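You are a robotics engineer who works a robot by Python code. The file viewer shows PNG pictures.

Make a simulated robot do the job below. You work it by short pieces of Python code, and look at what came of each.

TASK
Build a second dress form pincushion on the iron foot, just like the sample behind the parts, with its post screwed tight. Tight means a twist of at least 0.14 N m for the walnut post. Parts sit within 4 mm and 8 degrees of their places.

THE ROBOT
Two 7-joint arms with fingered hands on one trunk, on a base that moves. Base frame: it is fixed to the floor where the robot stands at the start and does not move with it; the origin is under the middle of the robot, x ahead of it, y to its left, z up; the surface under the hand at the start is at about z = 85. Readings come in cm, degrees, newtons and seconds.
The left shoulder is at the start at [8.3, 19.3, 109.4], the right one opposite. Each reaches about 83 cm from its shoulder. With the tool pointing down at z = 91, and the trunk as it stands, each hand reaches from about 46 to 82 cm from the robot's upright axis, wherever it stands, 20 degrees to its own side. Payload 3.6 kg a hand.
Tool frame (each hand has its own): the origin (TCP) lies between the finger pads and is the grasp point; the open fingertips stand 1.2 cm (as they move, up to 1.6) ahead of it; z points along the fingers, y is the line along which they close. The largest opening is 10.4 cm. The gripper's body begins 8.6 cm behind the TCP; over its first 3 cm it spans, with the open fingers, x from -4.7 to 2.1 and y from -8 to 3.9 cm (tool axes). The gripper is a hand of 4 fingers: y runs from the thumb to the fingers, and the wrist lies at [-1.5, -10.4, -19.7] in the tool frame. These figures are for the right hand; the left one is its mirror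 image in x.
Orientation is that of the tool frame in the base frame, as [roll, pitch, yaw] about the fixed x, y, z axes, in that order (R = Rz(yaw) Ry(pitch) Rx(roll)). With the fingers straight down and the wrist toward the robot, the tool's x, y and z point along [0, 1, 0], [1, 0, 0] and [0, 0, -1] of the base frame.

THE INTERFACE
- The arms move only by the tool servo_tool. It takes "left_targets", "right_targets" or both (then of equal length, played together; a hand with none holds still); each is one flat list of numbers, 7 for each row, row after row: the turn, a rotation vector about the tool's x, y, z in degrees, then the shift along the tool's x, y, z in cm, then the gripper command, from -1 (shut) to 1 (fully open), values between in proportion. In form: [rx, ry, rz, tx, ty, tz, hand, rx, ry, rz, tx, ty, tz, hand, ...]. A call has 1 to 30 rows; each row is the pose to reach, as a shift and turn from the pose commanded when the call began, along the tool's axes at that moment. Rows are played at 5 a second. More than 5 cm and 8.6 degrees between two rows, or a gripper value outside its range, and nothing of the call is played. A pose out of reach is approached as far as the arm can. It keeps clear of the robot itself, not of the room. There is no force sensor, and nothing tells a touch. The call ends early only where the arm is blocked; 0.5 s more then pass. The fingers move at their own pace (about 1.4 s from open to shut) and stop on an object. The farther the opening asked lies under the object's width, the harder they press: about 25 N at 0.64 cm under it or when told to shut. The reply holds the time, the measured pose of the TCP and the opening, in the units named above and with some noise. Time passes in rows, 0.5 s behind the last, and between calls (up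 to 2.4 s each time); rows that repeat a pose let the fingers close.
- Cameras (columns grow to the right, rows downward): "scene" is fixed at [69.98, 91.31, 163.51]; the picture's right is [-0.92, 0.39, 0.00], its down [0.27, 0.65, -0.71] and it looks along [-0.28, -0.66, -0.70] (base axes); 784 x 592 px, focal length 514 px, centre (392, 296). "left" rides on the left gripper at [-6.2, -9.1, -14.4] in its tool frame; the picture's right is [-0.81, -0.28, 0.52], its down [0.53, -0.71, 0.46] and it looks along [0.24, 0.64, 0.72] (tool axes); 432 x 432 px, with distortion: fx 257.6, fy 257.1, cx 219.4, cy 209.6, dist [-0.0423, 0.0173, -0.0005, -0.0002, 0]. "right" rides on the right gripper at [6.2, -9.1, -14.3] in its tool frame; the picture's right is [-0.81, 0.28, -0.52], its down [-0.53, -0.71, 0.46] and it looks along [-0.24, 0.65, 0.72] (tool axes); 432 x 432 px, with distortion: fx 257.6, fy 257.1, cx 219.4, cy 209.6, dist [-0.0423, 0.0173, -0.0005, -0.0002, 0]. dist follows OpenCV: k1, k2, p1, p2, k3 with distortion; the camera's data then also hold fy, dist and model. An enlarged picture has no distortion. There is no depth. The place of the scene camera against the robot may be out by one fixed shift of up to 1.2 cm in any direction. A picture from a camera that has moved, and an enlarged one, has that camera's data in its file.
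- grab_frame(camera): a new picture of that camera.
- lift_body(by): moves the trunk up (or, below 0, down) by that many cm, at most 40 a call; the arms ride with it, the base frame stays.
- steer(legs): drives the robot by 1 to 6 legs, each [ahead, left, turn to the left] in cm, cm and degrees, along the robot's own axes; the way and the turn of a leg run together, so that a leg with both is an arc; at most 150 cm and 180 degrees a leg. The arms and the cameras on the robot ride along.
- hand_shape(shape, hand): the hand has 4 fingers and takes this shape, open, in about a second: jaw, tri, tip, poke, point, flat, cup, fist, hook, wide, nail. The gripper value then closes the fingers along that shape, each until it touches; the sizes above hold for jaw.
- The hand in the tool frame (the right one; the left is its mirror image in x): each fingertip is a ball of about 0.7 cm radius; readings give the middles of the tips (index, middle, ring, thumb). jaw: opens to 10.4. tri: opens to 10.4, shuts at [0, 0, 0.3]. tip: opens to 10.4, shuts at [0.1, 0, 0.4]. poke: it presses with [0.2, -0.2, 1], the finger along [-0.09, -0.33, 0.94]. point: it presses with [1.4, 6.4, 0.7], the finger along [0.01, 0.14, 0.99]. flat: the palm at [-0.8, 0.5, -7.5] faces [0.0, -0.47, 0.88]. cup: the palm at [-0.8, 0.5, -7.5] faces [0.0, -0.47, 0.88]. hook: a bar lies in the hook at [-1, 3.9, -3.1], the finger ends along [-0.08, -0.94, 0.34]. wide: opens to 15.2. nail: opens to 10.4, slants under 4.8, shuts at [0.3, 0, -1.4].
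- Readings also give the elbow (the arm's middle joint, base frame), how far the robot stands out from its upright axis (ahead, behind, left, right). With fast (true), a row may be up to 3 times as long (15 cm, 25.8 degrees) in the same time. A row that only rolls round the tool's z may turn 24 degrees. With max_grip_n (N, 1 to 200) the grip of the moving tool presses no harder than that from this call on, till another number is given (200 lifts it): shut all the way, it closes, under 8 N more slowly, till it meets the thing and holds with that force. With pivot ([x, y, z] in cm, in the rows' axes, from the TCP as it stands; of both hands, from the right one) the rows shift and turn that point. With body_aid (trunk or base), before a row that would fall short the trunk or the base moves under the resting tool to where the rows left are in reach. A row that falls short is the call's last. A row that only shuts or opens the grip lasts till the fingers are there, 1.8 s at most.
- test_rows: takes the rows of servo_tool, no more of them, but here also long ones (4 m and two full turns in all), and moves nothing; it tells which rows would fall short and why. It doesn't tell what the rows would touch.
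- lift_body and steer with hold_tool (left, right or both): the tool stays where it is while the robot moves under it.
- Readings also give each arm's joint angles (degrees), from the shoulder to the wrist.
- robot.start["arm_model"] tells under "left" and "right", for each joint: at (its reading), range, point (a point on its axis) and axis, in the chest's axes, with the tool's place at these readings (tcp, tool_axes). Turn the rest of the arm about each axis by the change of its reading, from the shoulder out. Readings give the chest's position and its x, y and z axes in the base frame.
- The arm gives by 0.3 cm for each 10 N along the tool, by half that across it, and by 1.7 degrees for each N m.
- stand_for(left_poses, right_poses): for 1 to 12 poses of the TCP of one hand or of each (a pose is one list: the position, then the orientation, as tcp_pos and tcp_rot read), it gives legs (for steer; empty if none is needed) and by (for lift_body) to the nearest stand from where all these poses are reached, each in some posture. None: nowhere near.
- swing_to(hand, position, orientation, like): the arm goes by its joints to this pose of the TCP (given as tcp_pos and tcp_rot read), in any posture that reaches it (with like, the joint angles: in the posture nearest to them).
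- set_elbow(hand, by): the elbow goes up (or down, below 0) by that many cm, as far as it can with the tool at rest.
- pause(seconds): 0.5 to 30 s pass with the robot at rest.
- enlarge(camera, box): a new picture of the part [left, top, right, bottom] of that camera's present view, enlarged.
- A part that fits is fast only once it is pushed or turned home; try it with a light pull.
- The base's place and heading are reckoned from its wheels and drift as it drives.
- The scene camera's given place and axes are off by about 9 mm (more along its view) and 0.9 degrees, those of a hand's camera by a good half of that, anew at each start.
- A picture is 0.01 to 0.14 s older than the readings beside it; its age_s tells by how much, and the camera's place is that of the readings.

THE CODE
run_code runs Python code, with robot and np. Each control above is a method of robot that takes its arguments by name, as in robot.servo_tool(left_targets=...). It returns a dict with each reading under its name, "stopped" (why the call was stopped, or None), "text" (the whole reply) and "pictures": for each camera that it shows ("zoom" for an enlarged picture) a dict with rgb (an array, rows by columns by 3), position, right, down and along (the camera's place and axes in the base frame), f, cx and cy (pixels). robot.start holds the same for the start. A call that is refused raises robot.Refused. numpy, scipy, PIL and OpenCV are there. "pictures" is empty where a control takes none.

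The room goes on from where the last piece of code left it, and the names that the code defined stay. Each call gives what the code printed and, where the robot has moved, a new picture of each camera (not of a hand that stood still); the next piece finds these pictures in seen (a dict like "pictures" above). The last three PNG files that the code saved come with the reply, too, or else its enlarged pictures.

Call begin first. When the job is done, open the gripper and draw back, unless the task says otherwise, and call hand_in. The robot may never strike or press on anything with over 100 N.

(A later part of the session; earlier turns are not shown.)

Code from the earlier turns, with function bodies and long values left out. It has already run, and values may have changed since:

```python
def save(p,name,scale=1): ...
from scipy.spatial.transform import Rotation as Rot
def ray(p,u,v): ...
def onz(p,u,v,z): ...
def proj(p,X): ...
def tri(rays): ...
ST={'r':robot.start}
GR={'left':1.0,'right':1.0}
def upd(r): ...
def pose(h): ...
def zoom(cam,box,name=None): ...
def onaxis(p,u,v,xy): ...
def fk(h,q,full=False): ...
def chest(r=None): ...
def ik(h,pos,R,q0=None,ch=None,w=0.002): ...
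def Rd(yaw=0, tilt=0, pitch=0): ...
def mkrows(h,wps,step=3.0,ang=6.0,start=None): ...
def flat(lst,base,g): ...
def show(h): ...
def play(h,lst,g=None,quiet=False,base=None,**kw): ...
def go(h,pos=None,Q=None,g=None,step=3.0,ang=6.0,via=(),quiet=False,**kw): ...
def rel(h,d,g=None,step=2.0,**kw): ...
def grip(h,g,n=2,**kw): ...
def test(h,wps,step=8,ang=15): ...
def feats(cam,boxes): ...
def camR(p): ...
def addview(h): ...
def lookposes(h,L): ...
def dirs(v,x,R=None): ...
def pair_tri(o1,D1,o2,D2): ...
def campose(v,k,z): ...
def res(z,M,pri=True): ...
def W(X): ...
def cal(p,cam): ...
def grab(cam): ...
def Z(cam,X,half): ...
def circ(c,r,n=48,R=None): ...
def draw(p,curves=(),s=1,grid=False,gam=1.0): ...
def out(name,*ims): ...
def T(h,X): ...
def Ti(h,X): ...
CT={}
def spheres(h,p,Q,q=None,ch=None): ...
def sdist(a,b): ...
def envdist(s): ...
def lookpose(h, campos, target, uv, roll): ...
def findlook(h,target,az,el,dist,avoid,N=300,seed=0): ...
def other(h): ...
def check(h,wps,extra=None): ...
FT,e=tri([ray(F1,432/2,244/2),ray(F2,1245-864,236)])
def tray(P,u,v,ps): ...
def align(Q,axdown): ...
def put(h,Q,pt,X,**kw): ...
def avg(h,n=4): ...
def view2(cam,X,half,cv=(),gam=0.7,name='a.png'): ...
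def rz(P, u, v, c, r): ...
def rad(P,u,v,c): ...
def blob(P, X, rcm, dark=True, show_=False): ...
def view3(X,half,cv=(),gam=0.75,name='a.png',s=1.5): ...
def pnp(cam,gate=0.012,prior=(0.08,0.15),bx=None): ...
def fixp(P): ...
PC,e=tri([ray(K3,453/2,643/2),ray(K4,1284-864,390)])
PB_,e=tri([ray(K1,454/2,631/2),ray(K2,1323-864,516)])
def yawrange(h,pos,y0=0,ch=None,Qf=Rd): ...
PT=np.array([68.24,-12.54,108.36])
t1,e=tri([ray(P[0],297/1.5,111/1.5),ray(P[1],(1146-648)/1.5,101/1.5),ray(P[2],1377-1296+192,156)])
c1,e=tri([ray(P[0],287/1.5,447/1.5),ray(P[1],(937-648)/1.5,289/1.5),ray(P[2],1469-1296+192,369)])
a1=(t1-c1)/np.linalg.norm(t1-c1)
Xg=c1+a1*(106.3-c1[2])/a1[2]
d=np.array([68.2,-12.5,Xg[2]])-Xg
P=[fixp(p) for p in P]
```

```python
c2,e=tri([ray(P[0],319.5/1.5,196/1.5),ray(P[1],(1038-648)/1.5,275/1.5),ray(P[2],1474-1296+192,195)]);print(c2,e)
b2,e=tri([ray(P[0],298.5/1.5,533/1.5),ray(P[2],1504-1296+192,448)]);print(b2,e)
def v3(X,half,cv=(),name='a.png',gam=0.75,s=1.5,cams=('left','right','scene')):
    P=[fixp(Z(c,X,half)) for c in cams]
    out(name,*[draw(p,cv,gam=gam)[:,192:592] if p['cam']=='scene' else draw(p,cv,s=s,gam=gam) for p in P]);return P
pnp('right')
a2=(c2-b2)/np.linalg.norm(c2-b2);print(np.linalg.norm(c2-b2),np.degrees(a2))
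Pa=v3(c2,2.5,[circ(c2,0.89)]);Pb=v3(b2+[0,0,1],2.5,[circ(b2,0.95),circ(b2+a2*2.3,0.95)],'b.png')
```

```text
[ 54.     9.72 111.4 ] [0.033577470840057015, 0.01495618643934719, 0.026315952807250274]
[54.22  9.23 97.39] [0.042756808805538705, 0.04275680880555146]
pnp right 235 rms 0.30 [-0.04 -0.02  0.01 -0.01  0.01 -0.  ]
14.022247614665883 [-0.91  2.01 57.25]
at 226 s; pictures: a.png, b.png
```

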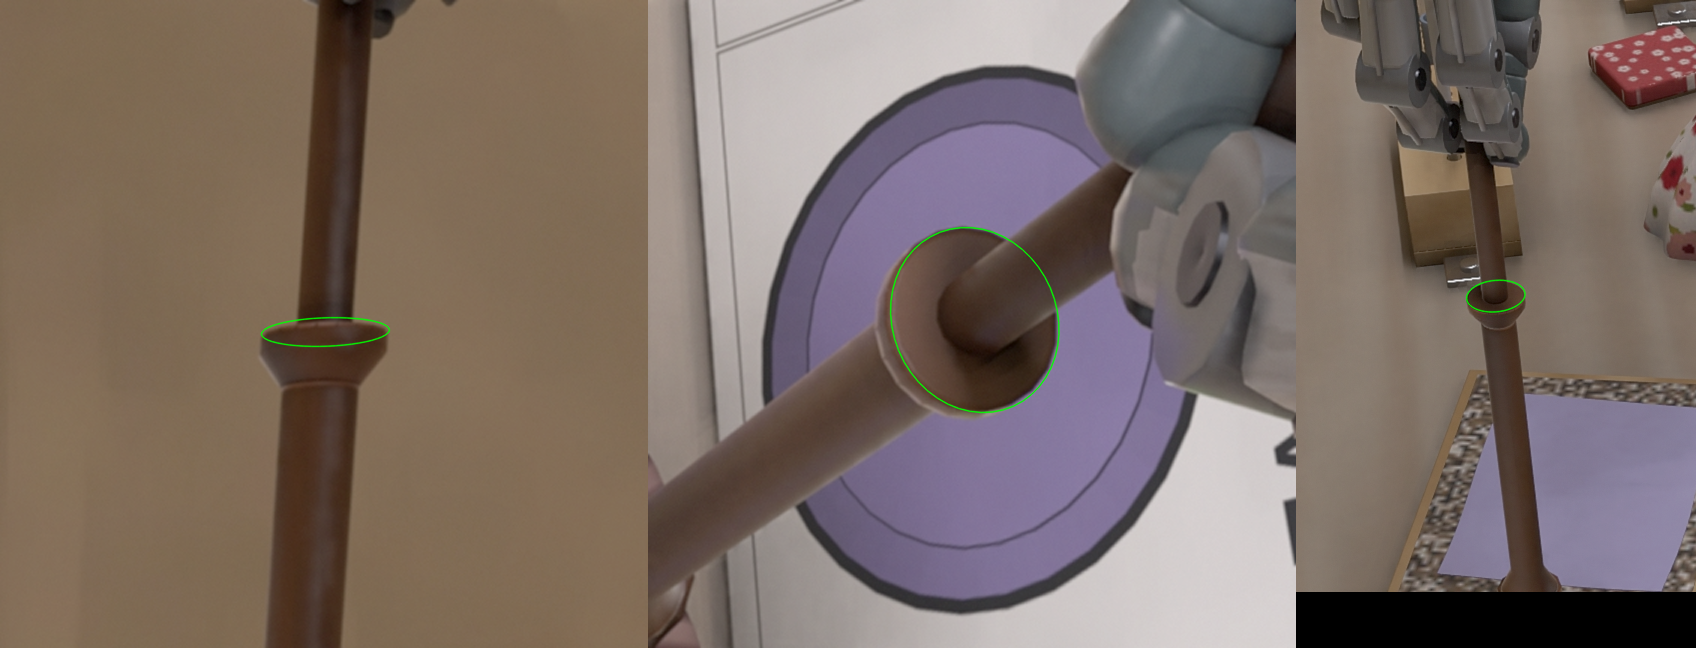

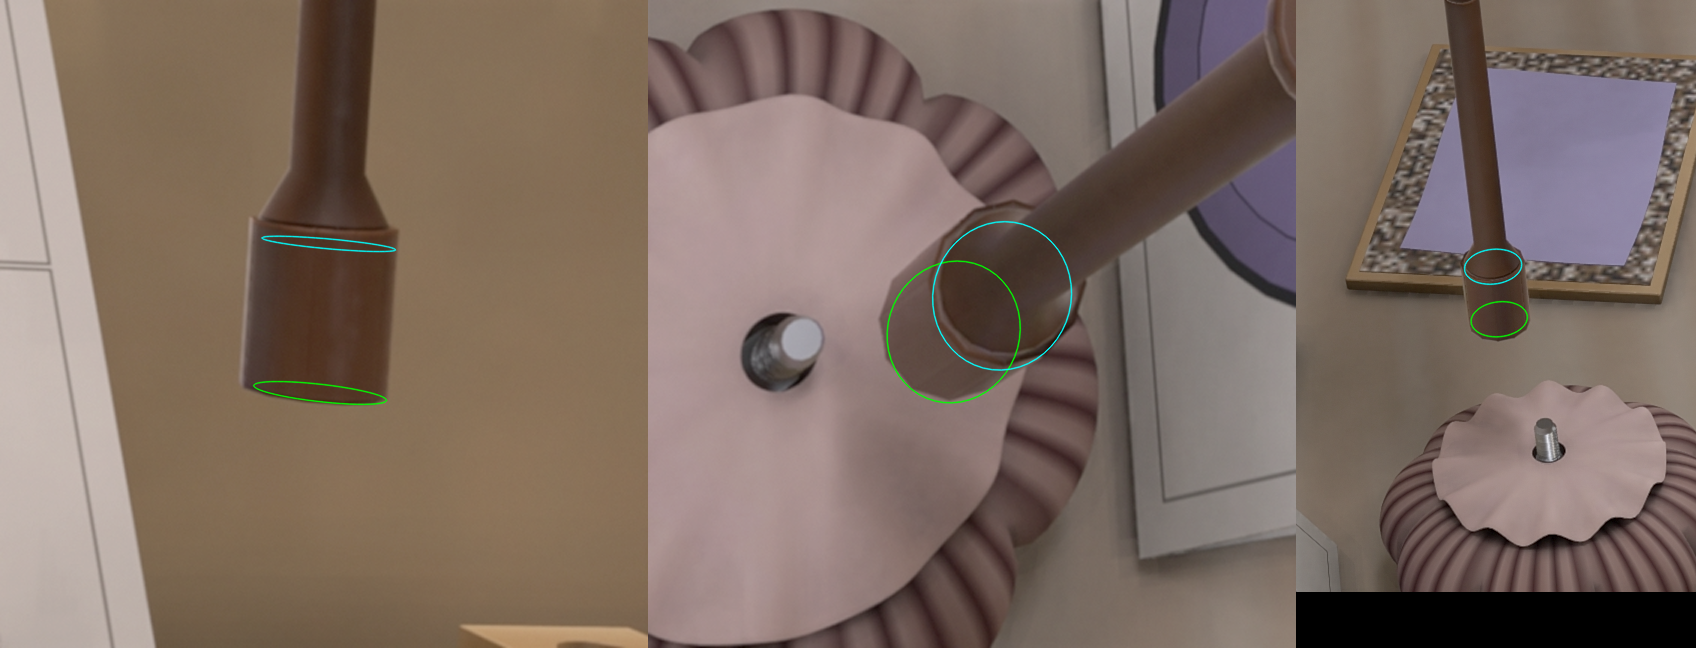

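```python
def pk(P,uvs,s=1.5):
    # picks given in the v3 mosaic
    rs=[];x0=0
    for p,uv in zip(P,uvs):
        sc=p['cam']=='scene'
        if uv is not None: rs.append(ray(p,uv[0]-x0+192,uv[1]) if sc else ray(p,(uv[0]-x0)/s,uv[1]/s))
        x0+=400 if sc else int(432*s)
    X,e=tri(rs);print(X,np.round(e,3));return X
b2=pk(Pb,[(314,393),(948,325),(1499,321)])
c2=pk(Pa,[(324,334),(975,319),(1496,296)])
def truepose(h):
    # hand pose corrected by the last landmark fit of its camera
    g=fixp(grab(h));Q=camR(g)*CT[h][1].inv();return g['position']-Q.apply(CT[h][0]),Q
p,Q=truepose('right');pb=Q.inv().apply(b2-p);pcx=Q.inv().apply(c2-p);axp=(pb-pcx)/np.linalg.norm(pb-pcx);print(pb,pcx,np.degrees(axp))
Qi=align(Rd(52),axp)
put('right',Qi,pb,FT+[0,0,3],step=1,ang=2)
put('right',Qi,pb,FT+[0,0,0.7],step=0.6)
upd(robot.pause(seconds=0.8));pnp('left');pnp('right')
p,Q=truepose('right');b2=p+Q.apply(pb);c2=p+Q.apply(pcx);print(b2-FT,c2-FT)
Pa=v3(c2,2.5,[circ(c2,0.89)]);Pb=v3(b2,2.5,[circ(b2,1.05),FT],'b.png')
```

```text
[54.21  9.33 97.38] [0.01 0.06 0.05]
[ 54.     9.72 111.39] [0.01 0.01 0.01]
[-0.45  0.52 19.65] [-0.04  0.79  5.64] [-1.65 -1.11 57.26]
right [52.85, 9.39, 115.83] [178.9, -2.0, 142.3] w 0.65 q [138.0, 12.9, -67.6, 78.8, -88.7, 81.1, -161.4] stop None
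right [52.97, 9.16, 113.33] [178.7, -1.5, 142.2] w 0.65 q [135.5, 14.5, -68.8, 82.8, -90.7, 79.1, -160.0] stop None
pnp left 148 rms 0.45 [-0.07  0.05  0.05 -0.04 -0.03  0.09]
pnp right 211 rms 0.30 [-0.04 -0.02 -0.02  0.02  0.13 -0.  ]
[ 0.21 -0.1   0.62] [ 0.14 -0.11 14.63]
at 235 s; pictures: scene, right, a.png, b.png
```

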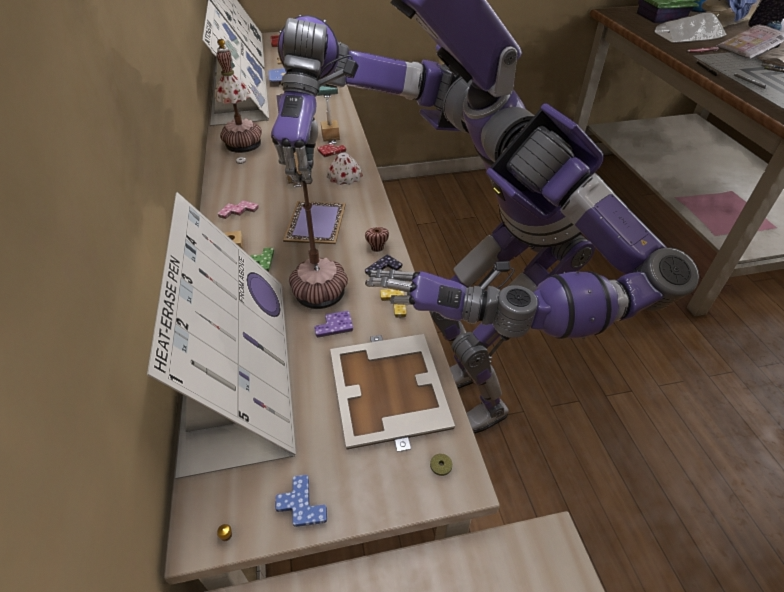

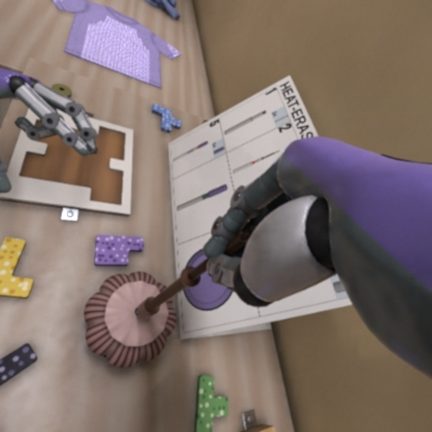

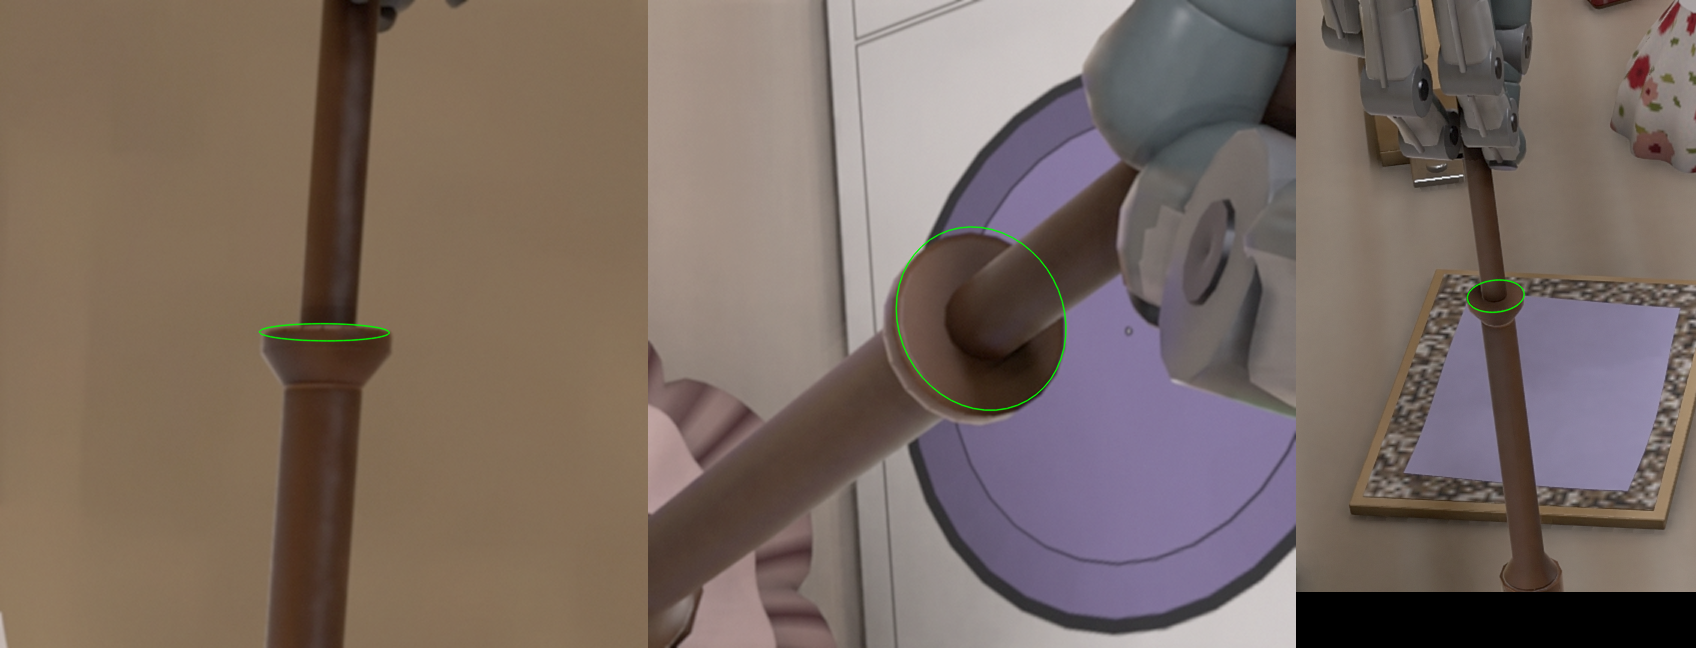

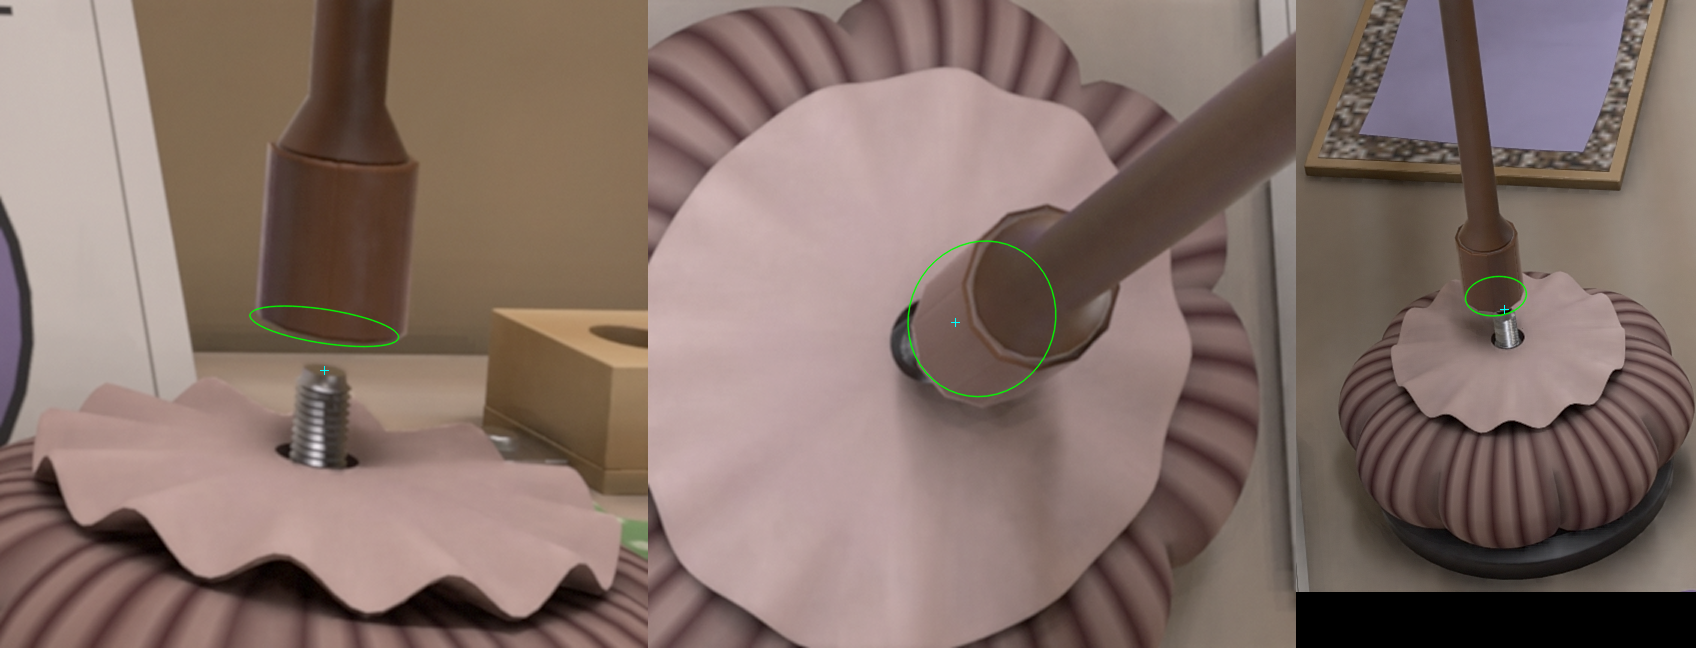

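```python
b3=pk(Pb,[(331.5,324),(984,327),(1492,296)]);c3=pk(Pa,[(327,334),(981,325),(1495,297)])
FT2=pk(Pb,[(324,371),None,(1504,311)])
print(b3-FT,c3-FT)
d=FT-b3
rel('right',[d[0],d[1],-0.3],step=0.3);upd(robot.pause(seconds=0.8))
Pb=v3(FT+[0,0,0.3],2.5,[circ(FT+[0,0,0.33],1.05),FT],'b.png')
```

```text
[53.57  9.88 93.71] [0.06 0.05 0.07]
[ 53.46   9.96 107.72] [0.03 0.02 0.03]
[53.34 10.13 93.1 ] [0.02 0.02]
[ 0.26 -0.25  0.58] [ 0.14 -0.16 14.59]
right [52.66, 9.57, 113.21] [178.8, -1.5, 142.4] w 0.65 q [135.4, 14.3, -69.0, 83.4, -91.0, 78.9, -159.3] stop None
at 239 s; pictures: scene, right, b.png
```

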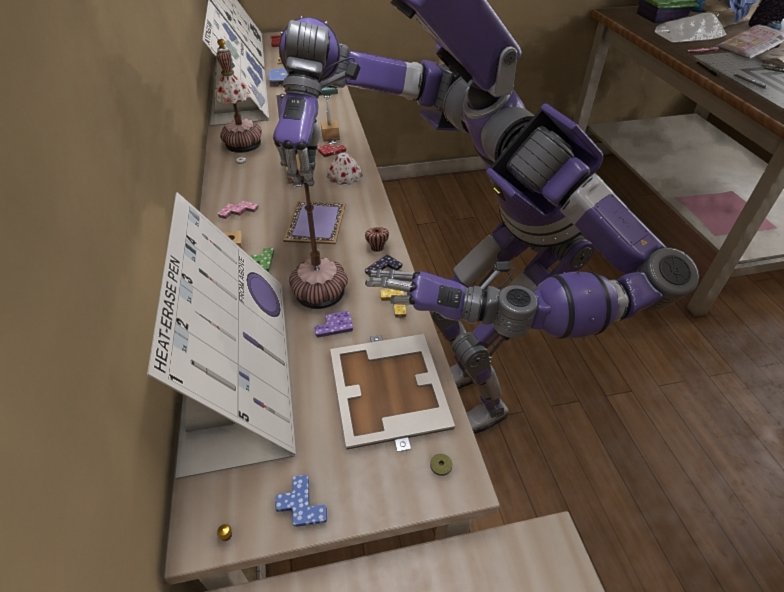

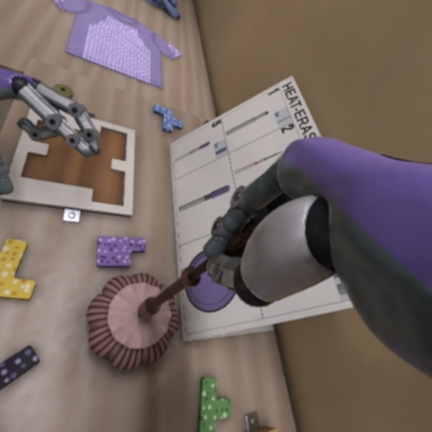

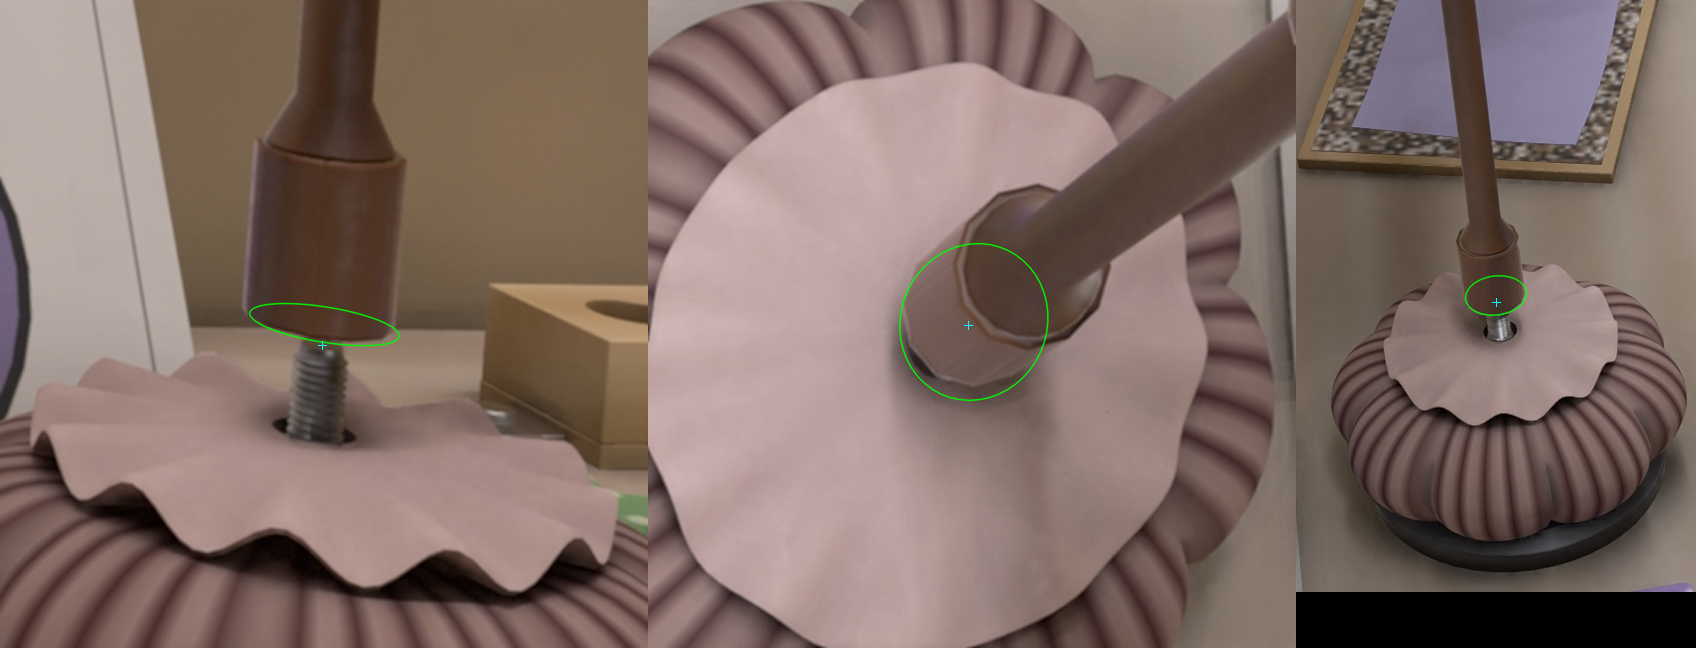

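```python
rel('right',[-0.08,-0.02,-0.1]);rel('right',[0,0,-0.6],step=0.15);print(ST['r']['right_fingertips'])
Pb=v3(FT+[0,0,0.3],2.5,[circ(FT+[0,0,-0.37],1.05),FT],'a.png')
rel('right',[0,0,-0.4],step=0.1);print(ST['r']['right_fingertips'])
Pb=v3(FT+[0,0,0.3],2.5,[circ(FT+[0,0,-0.77],1.05),FT],'b.png')
```

```text
right [52.47, 9.63, 113.05] [178.8, -1.5, 142.4] w 0.65 q [135.3, 14.5, -69.1, 83.9, -91.1, 78.8, -159.0] stop None
right [52.68, 9.62, 112.22] [178.9, -1.5, 142.2] w 0.65 q [134.5, 14.7, -69.5, 84.6, -91.7, 78.2, -158.7] stop None
[[0.74, 0.71, 0.23], [-0.8, 0.61, 0.23], [-2.5, -0.55, -6.5], [0.14, -0.36, -0.01]]
right [52.63, 9.49, 112.07] [178.9, -1.5, 142.3] w 0.65 q [134.2, 14.9, -69.6, 85.1, -91.9, 78.0, -158.5] stop None
[[0.74, 0.71, 0.23], [-0.8, 0.61, 0.23], [-2.5, -0.55, -6.5], [0.14, -0.36, -0.01]]
at 244 s; pictures: scene, right, a.png, b.png
```

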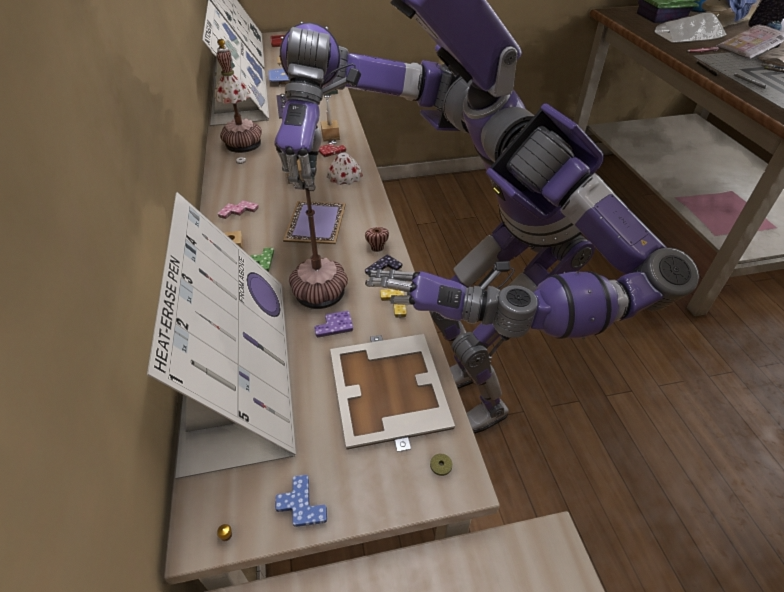

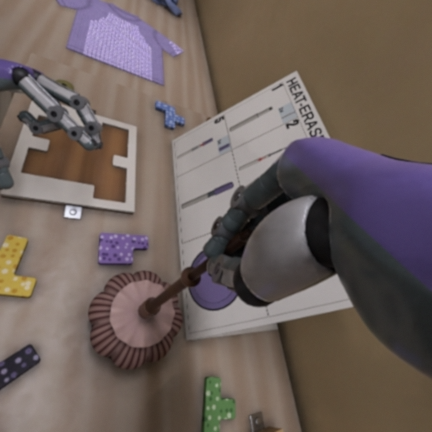

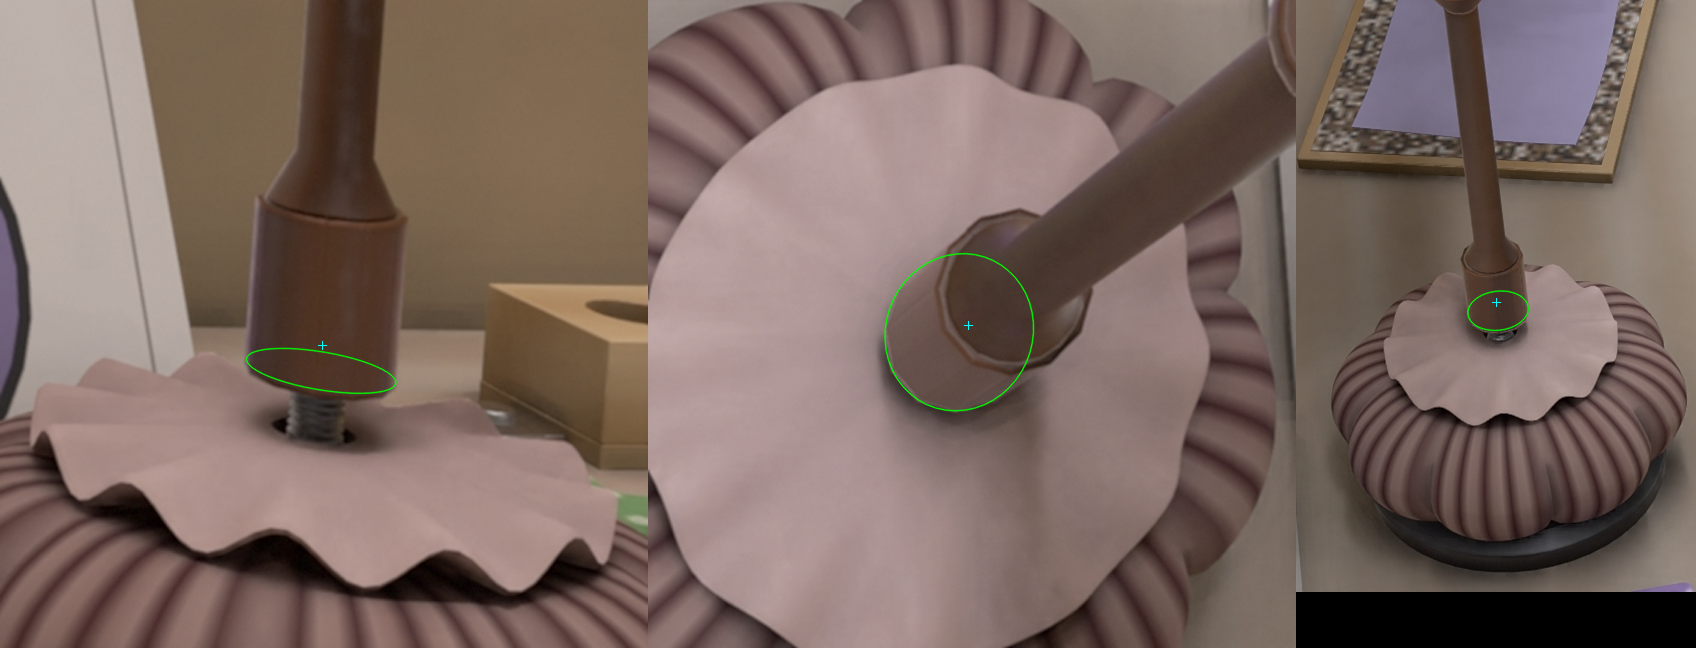

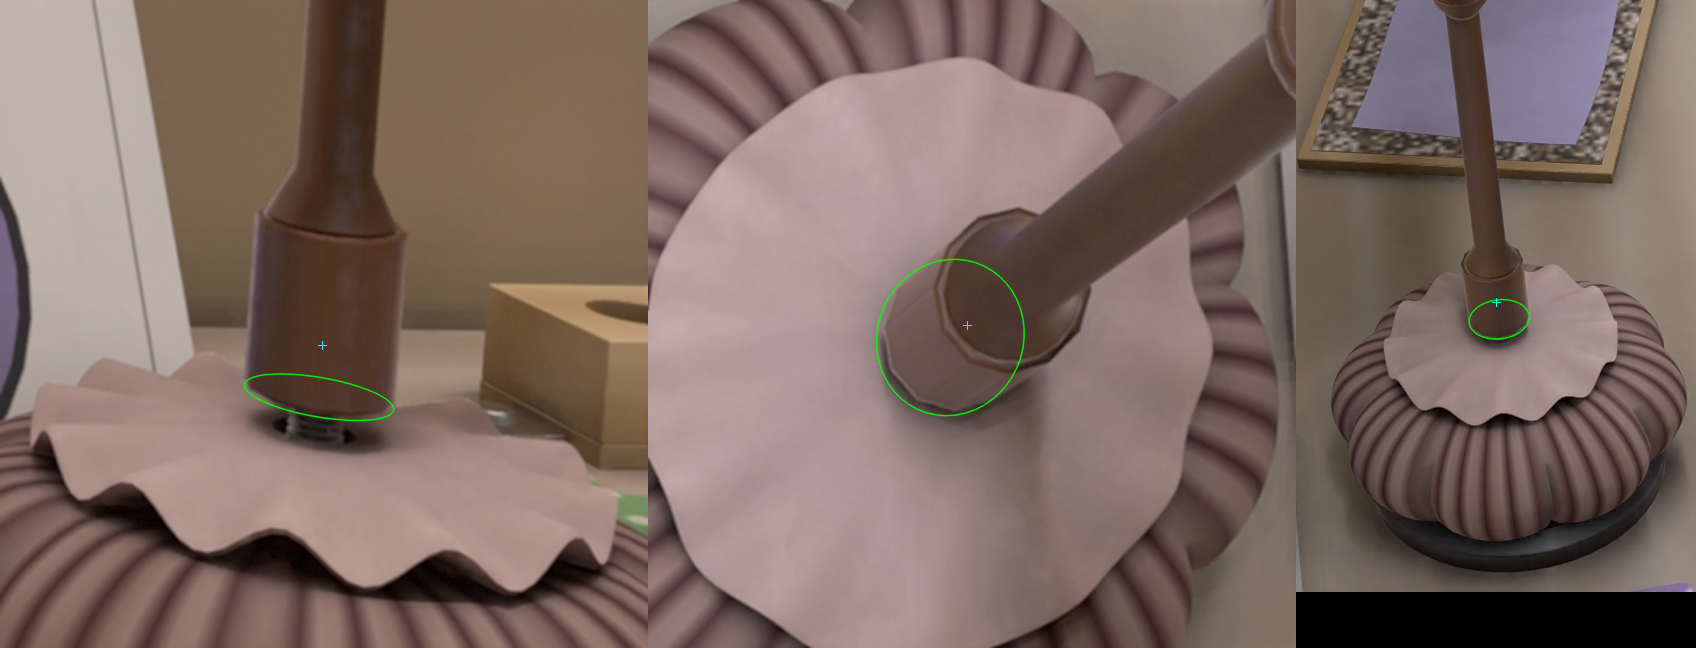

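```python
def turnrows(h,deg,piv,dz=0,per=7.0):
    p,Q=pose(h);c=p+Q.apply(piv);n=int(np.ceil(abs(deg)/per));L=[]
    for i in range(1,n+1):
        Rz=Rot.from_euler('z',deg*i/n,degrees=True);L.append((c+Rz.apply(p-c)+[0,0,dz*i/n],Rz*Q))
    return L
gp=pcx+(pcx-pb)/14.0*5.4;print(gp)
r=robot.test_rows(right_targets=flat(turnrows('right',-105,gp),pose('right'),-1));print(r['text'][:300])
play('right',turnrows('right',-55,gp,-0.03,5));print(ST['r']['right_fingertips'])
Pb=v3(FT+[0,0,0.3],2.5,[circ(FT+[0,0,-0.77],1.05),FT],'a.png')
play('right',turnrows('right',-50,gp,-0.05,5));print(ST['r']['right_fingertips'])
Pb=v3(FT+[0,0,0.3],2.5,[circ(FT+[0,0,-0.77],1.05),FT],'b.png')
```

```text
[0.11 0.9  0.24]
every row is in reach
right fingertips at the last pose, as now bent (base frame): [[53.4, 10.9, 111.7], [52.0, 9.9, 111.8], [49.9, 9.8, 118.4], [52.3, 11.2, 112.0]]
right [52.07, 10.21, 111.85] [178.9, -1.5, 86.8] w 0.65 q [144.9, 4.7, -80.4, 86.3, -105.8, 97.7, -97.2] stop None
[[0.74, 0.71, 0.23], [-0.8, 0.61, 0.23], [-2.5, -0.55, -6.5], [0.14, -0.36, -0.01]]
right [52.39, 10.82, 111.86] [178.8, -1.5, 37.0] w 0.64 q [153.2, -16.2, -93.8, 54.5, -93.4, 115.6, -65.0] stop None
[[0.74, 0.71, 0.23], [-0.8, 0.61, 0.23], [-2.5, -0.55, -6.5], [0.14, -0.36, -0.01]]
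at 252 s; pictures: scene, right, a.png, b.png
```

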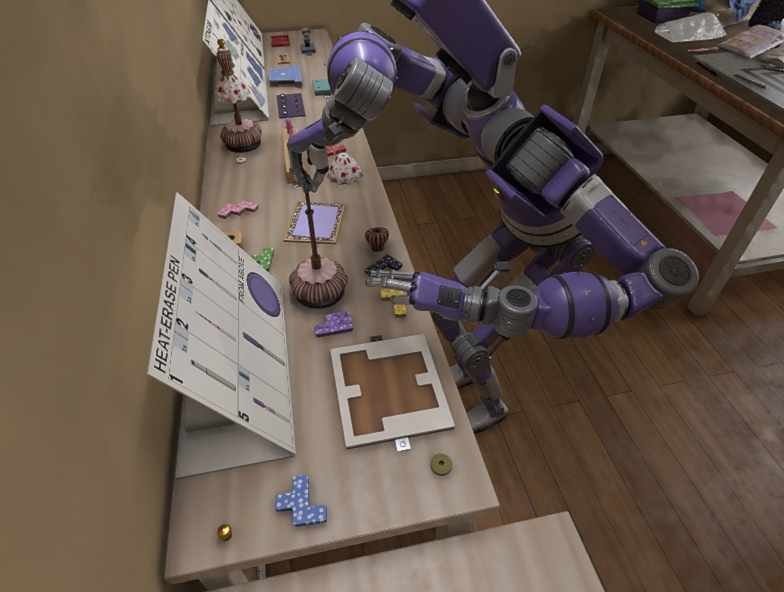

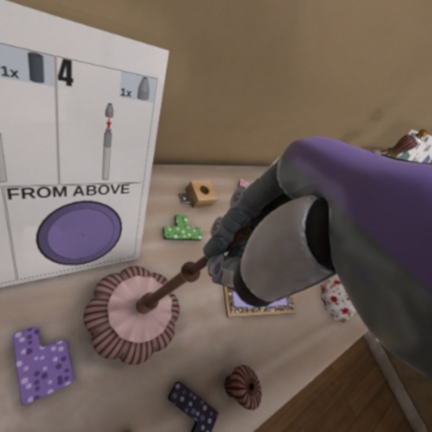

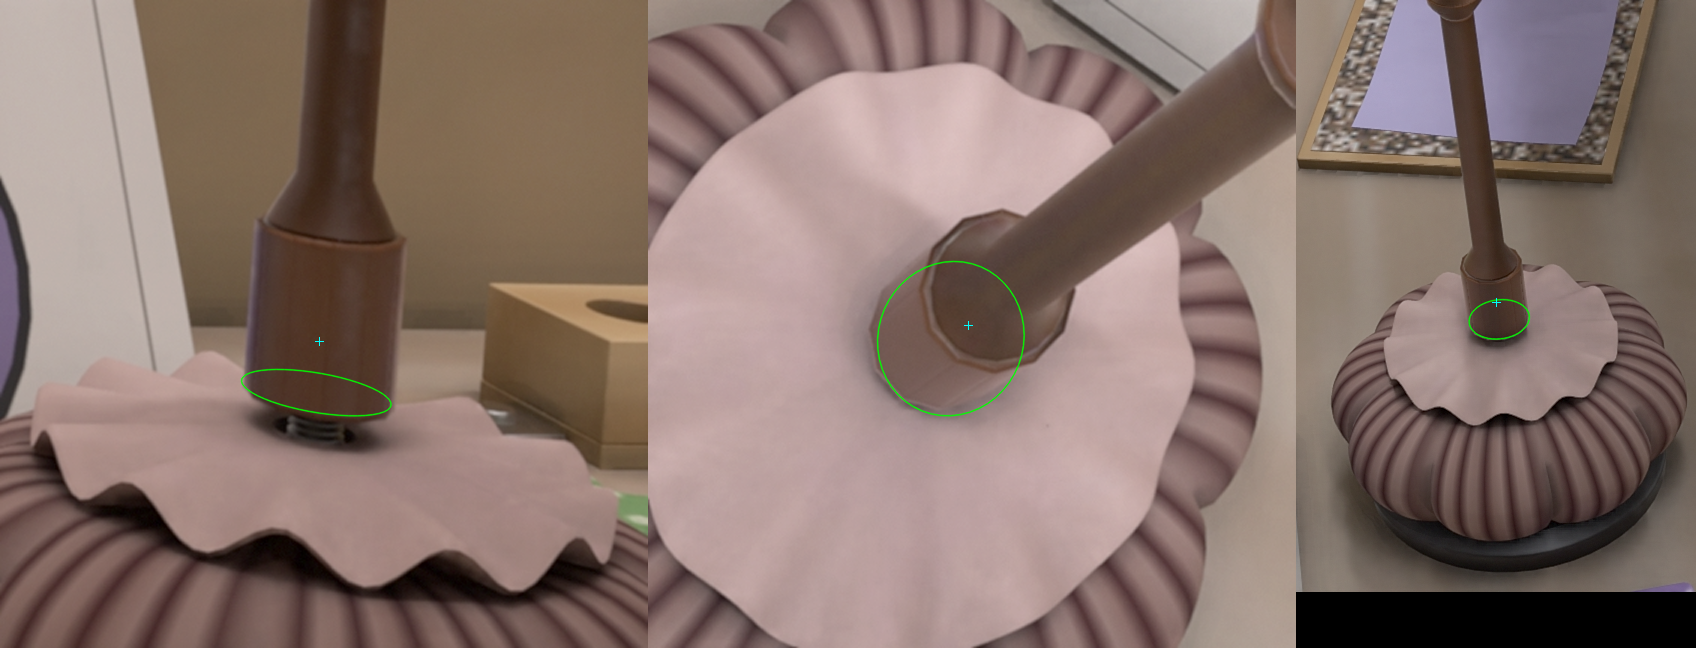

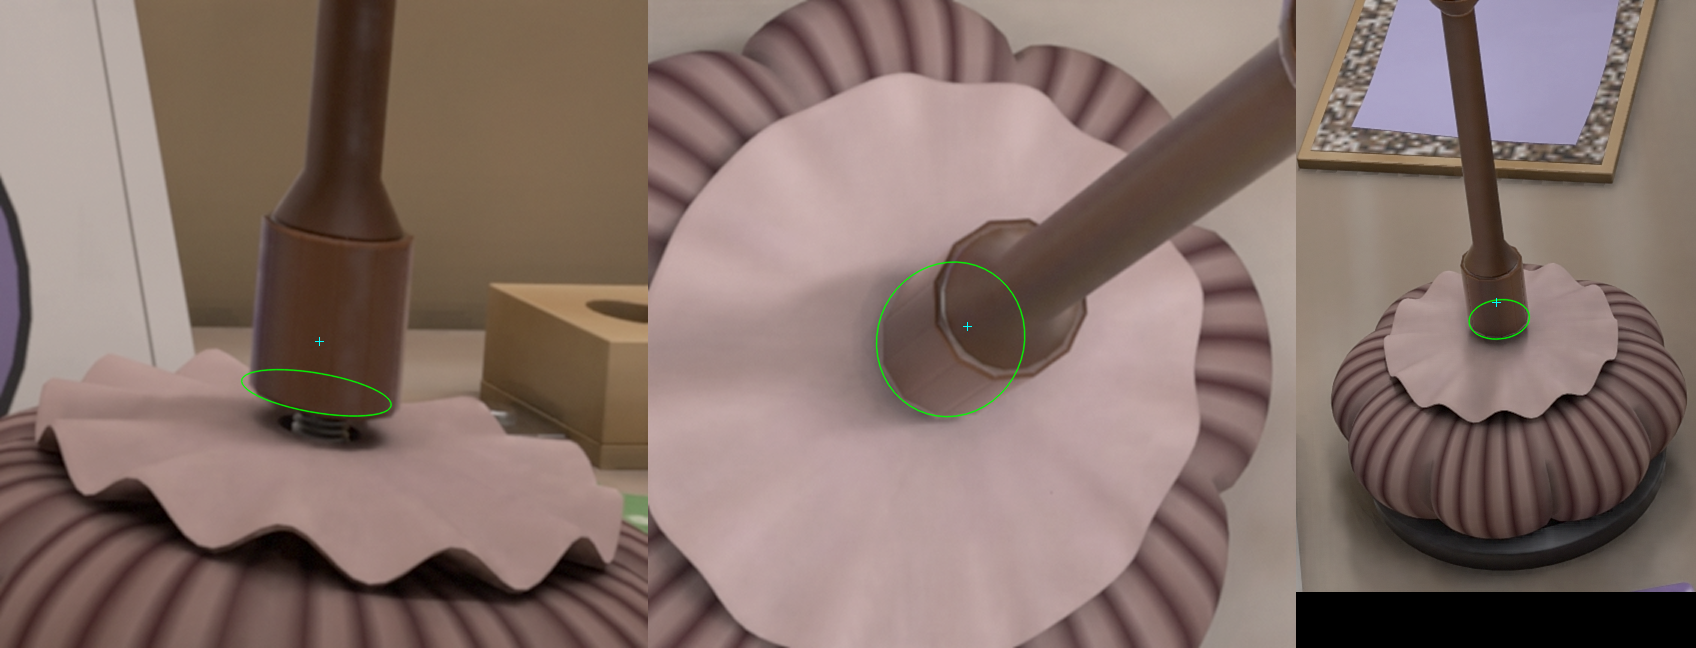

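```python
pnp('right');p,Q=truepose('right');print('grip point',p+Q.apply(gp)-FT,'collar',p+Q.apply(pcx)-FT)
d=FT-(p+Q.apply(gp));rel('right',[d[0],d[1],0.05],step=0.1)
pnp('left')
Pb=v3(FT+[0,0,0.3],2.5,[circ(FT+[0,0,-0.77],1.05),FT],'a.png')
for t in (-90,-75,-60): yawrange('left',[53.3,10.1,100],0,Qf=lambda y:Rd(y,t))
for t in (90,75,60): yawrange('right',[53.3,10.1,100],0,Qf=lambda y:Rd(y,t))
```

```text
pnp right 276 rms 0.38 [-0.02 -0.01 -0.05 -0.05 -0.01 -0.05]
grip point [-0.38  0.08 18.65] collar [-0.38  0.06 13.24]
right [52.69, 10.84, 111.83] [178.8, -1.5, 36.9] w 0.62 q [153.0, -16.3, -94.0, 53.8, -93.6, 115.2, -65.8] stop None
pnp left 136 rms 0.43 [-0.04  0.02  0.02 -0.04 -0.06  0.1 ]
left [(130, array([ 62., -21., -34.,  81.,  78., 114., -30.])), (-60, array([ 103.,   22.,  -66.,   30.,  155., -108.,   -7.]))]
left [(30, array([ 150.,   58., -141.,  136.,  163.,   51.,   18.])), (-65, array([ 114.,   21.,  -87.,   27.,  161., -109.,  -21.]))]
left [(0, array([ 158.,   61., -140.,  118.,  163.,   -1.,    5.])), (-70, array([ 122.,   23., -100.,   34.,  162., -104.,  -31.]))]
right [(60, array([ 117.,    2., -122.,   28., -153.,  -89.,  -20.])), (-20, array([  37.,  -17.,  -18.,  121., -163.,   46., -116.]))]
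right [(50, array([  94.,   12.,  -47.,   60.,  -59.,   74., -171.])), (-10, array([  78.,   29.,  -55.,  121., -163.,   48.,  -60.]))]
right [(50, array([ 102.,   17.,  -58.,   67.,  -62.,   69., -171.])), (-90, array([ 143.,  -20., -113.,   84., -110.,  114.,   27.]))]
at 259 s; pictures: scene, right, a.png
```

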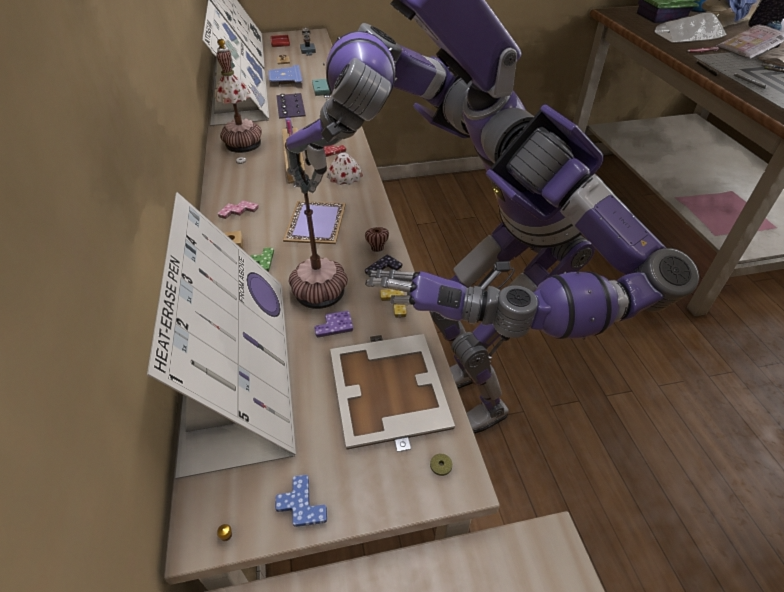

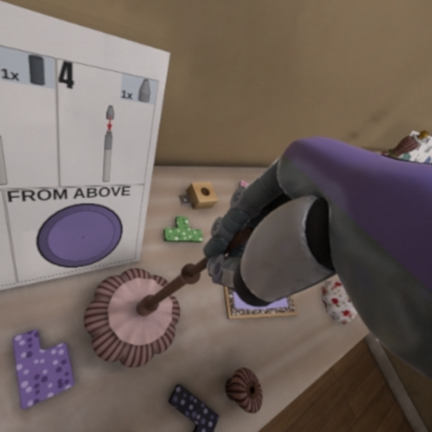

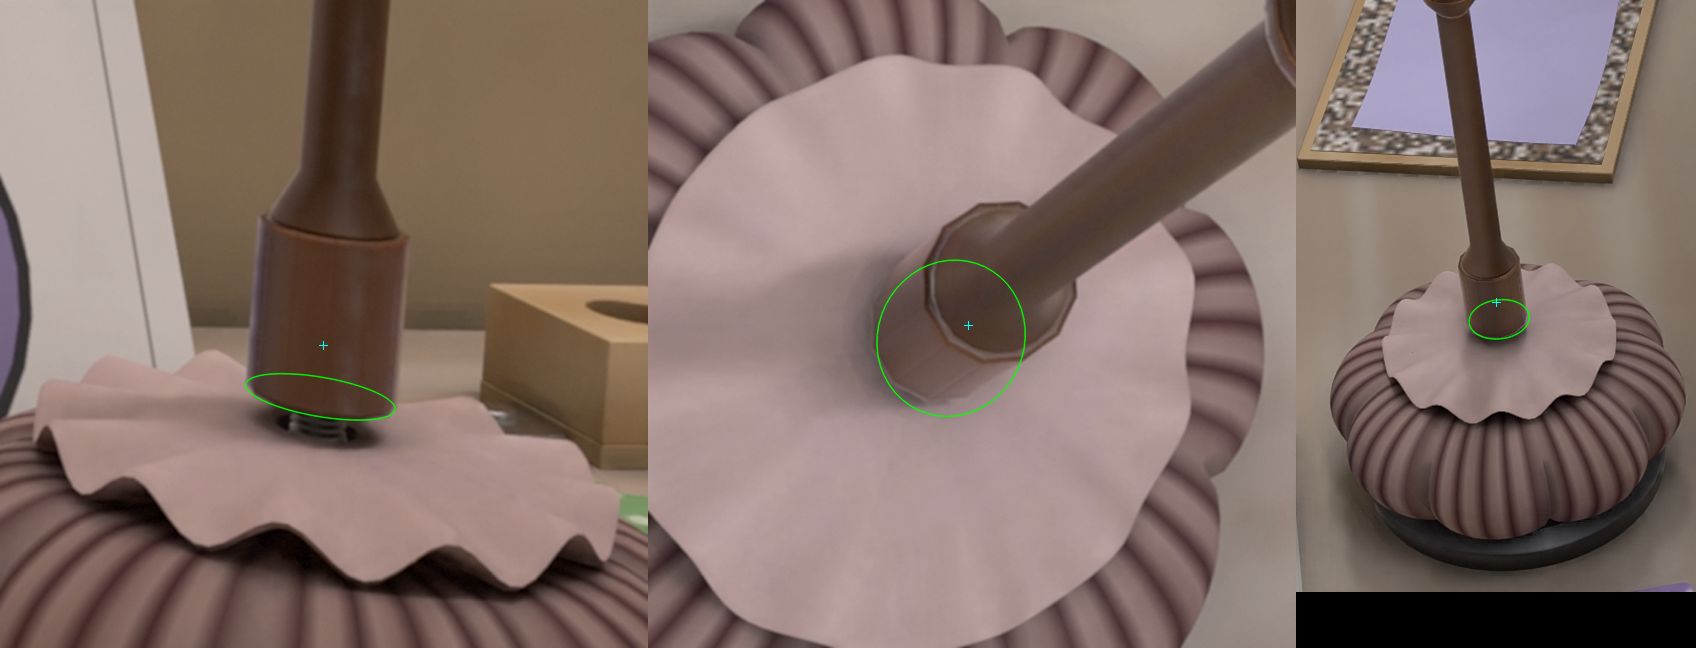

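```python
pnp('right')
CZ=FT+[0,0,13.25]
Pa=v3(CZ,2.5,[circ(CZ,0.89)])
```

```text
pnp right 283 rms 0.38 [-0.22 -0.   -0.01 -0.11 -0.09 -0.01]
at 263 s; pictures: a.png
```

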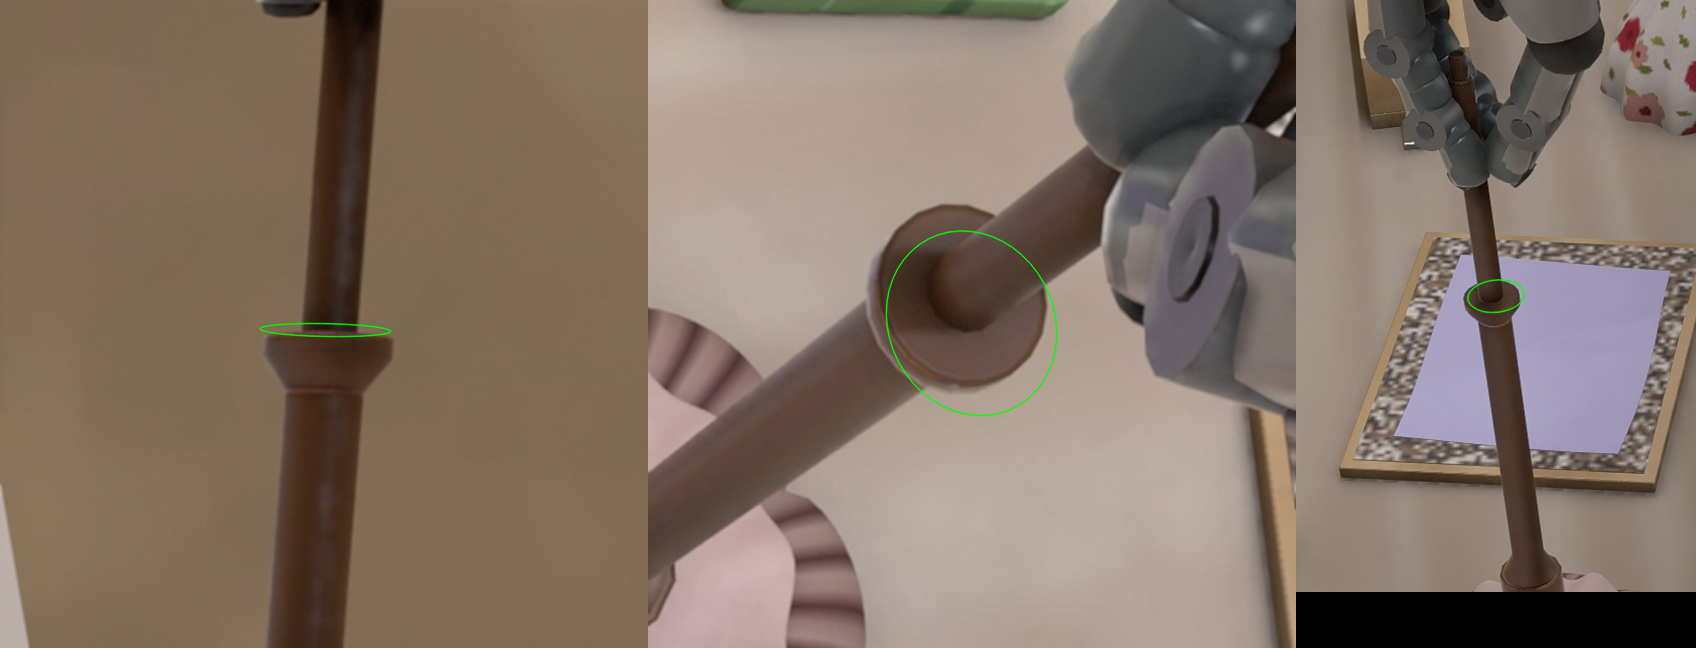

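```python
c4=pk(Pa,[(329,334),(962,295),(1492,297)]);b4=pk(Pb,[(321,399),None,(1497,320)])
AX=(c4+b4)/2;print(AX-FT)
upd(robot.hand_shape(shape='jaw',hand='left'));grip('left',0.0,max_grip_n=10)
Qs=Rd(15,-90);pg=np.array([AX[0],AX[1],100.3])
wp=[(pg-Qs.apply([0,0,14])+[0,0,2],Qs),(pg-Qs.apply([0,0,5]),Qs)]
check('left',wp);_=test('left',wp+[(pg,Qs)])
```

```text
[ 53.48  10.01 106.32] [0.09 0.12 0.06]
[53.38 10.04 92.28] [0.01 0.01]
[ 0.12 -0.1   6.17]
w 5.18 [[-0.58, 3.32, 0.4], [1.07, 3.19, 0.43], [2.68, 3.42, -0.05], [-0.04, -3.36, 0.28]] None
env 6.4 other 9.1 extra 99.0 ikerr 3.25 margin 1 [ 146.   72. -145.  123.  103.   33.   69.]
7 left hand would fall short: row 2, 3, 4, 5, 6, 7 (row 2: joint 1, 3, 5 at its end (1 is at the shoulder); short by 0.4 cm and 2.0 degrees; another posture of the arm reaches the last pose; with body_aid the robot looks for a place from which the rows are in reach)
left fingertips at the last pose, as now bent (base frame): [[56.6, 10.6, 100.9], [56.5, 10.5, 99.2], [56.6, 11.0, 97.6], [50.1, 8.9, 100.3]]
at 269 s; pictures: scene, left
```

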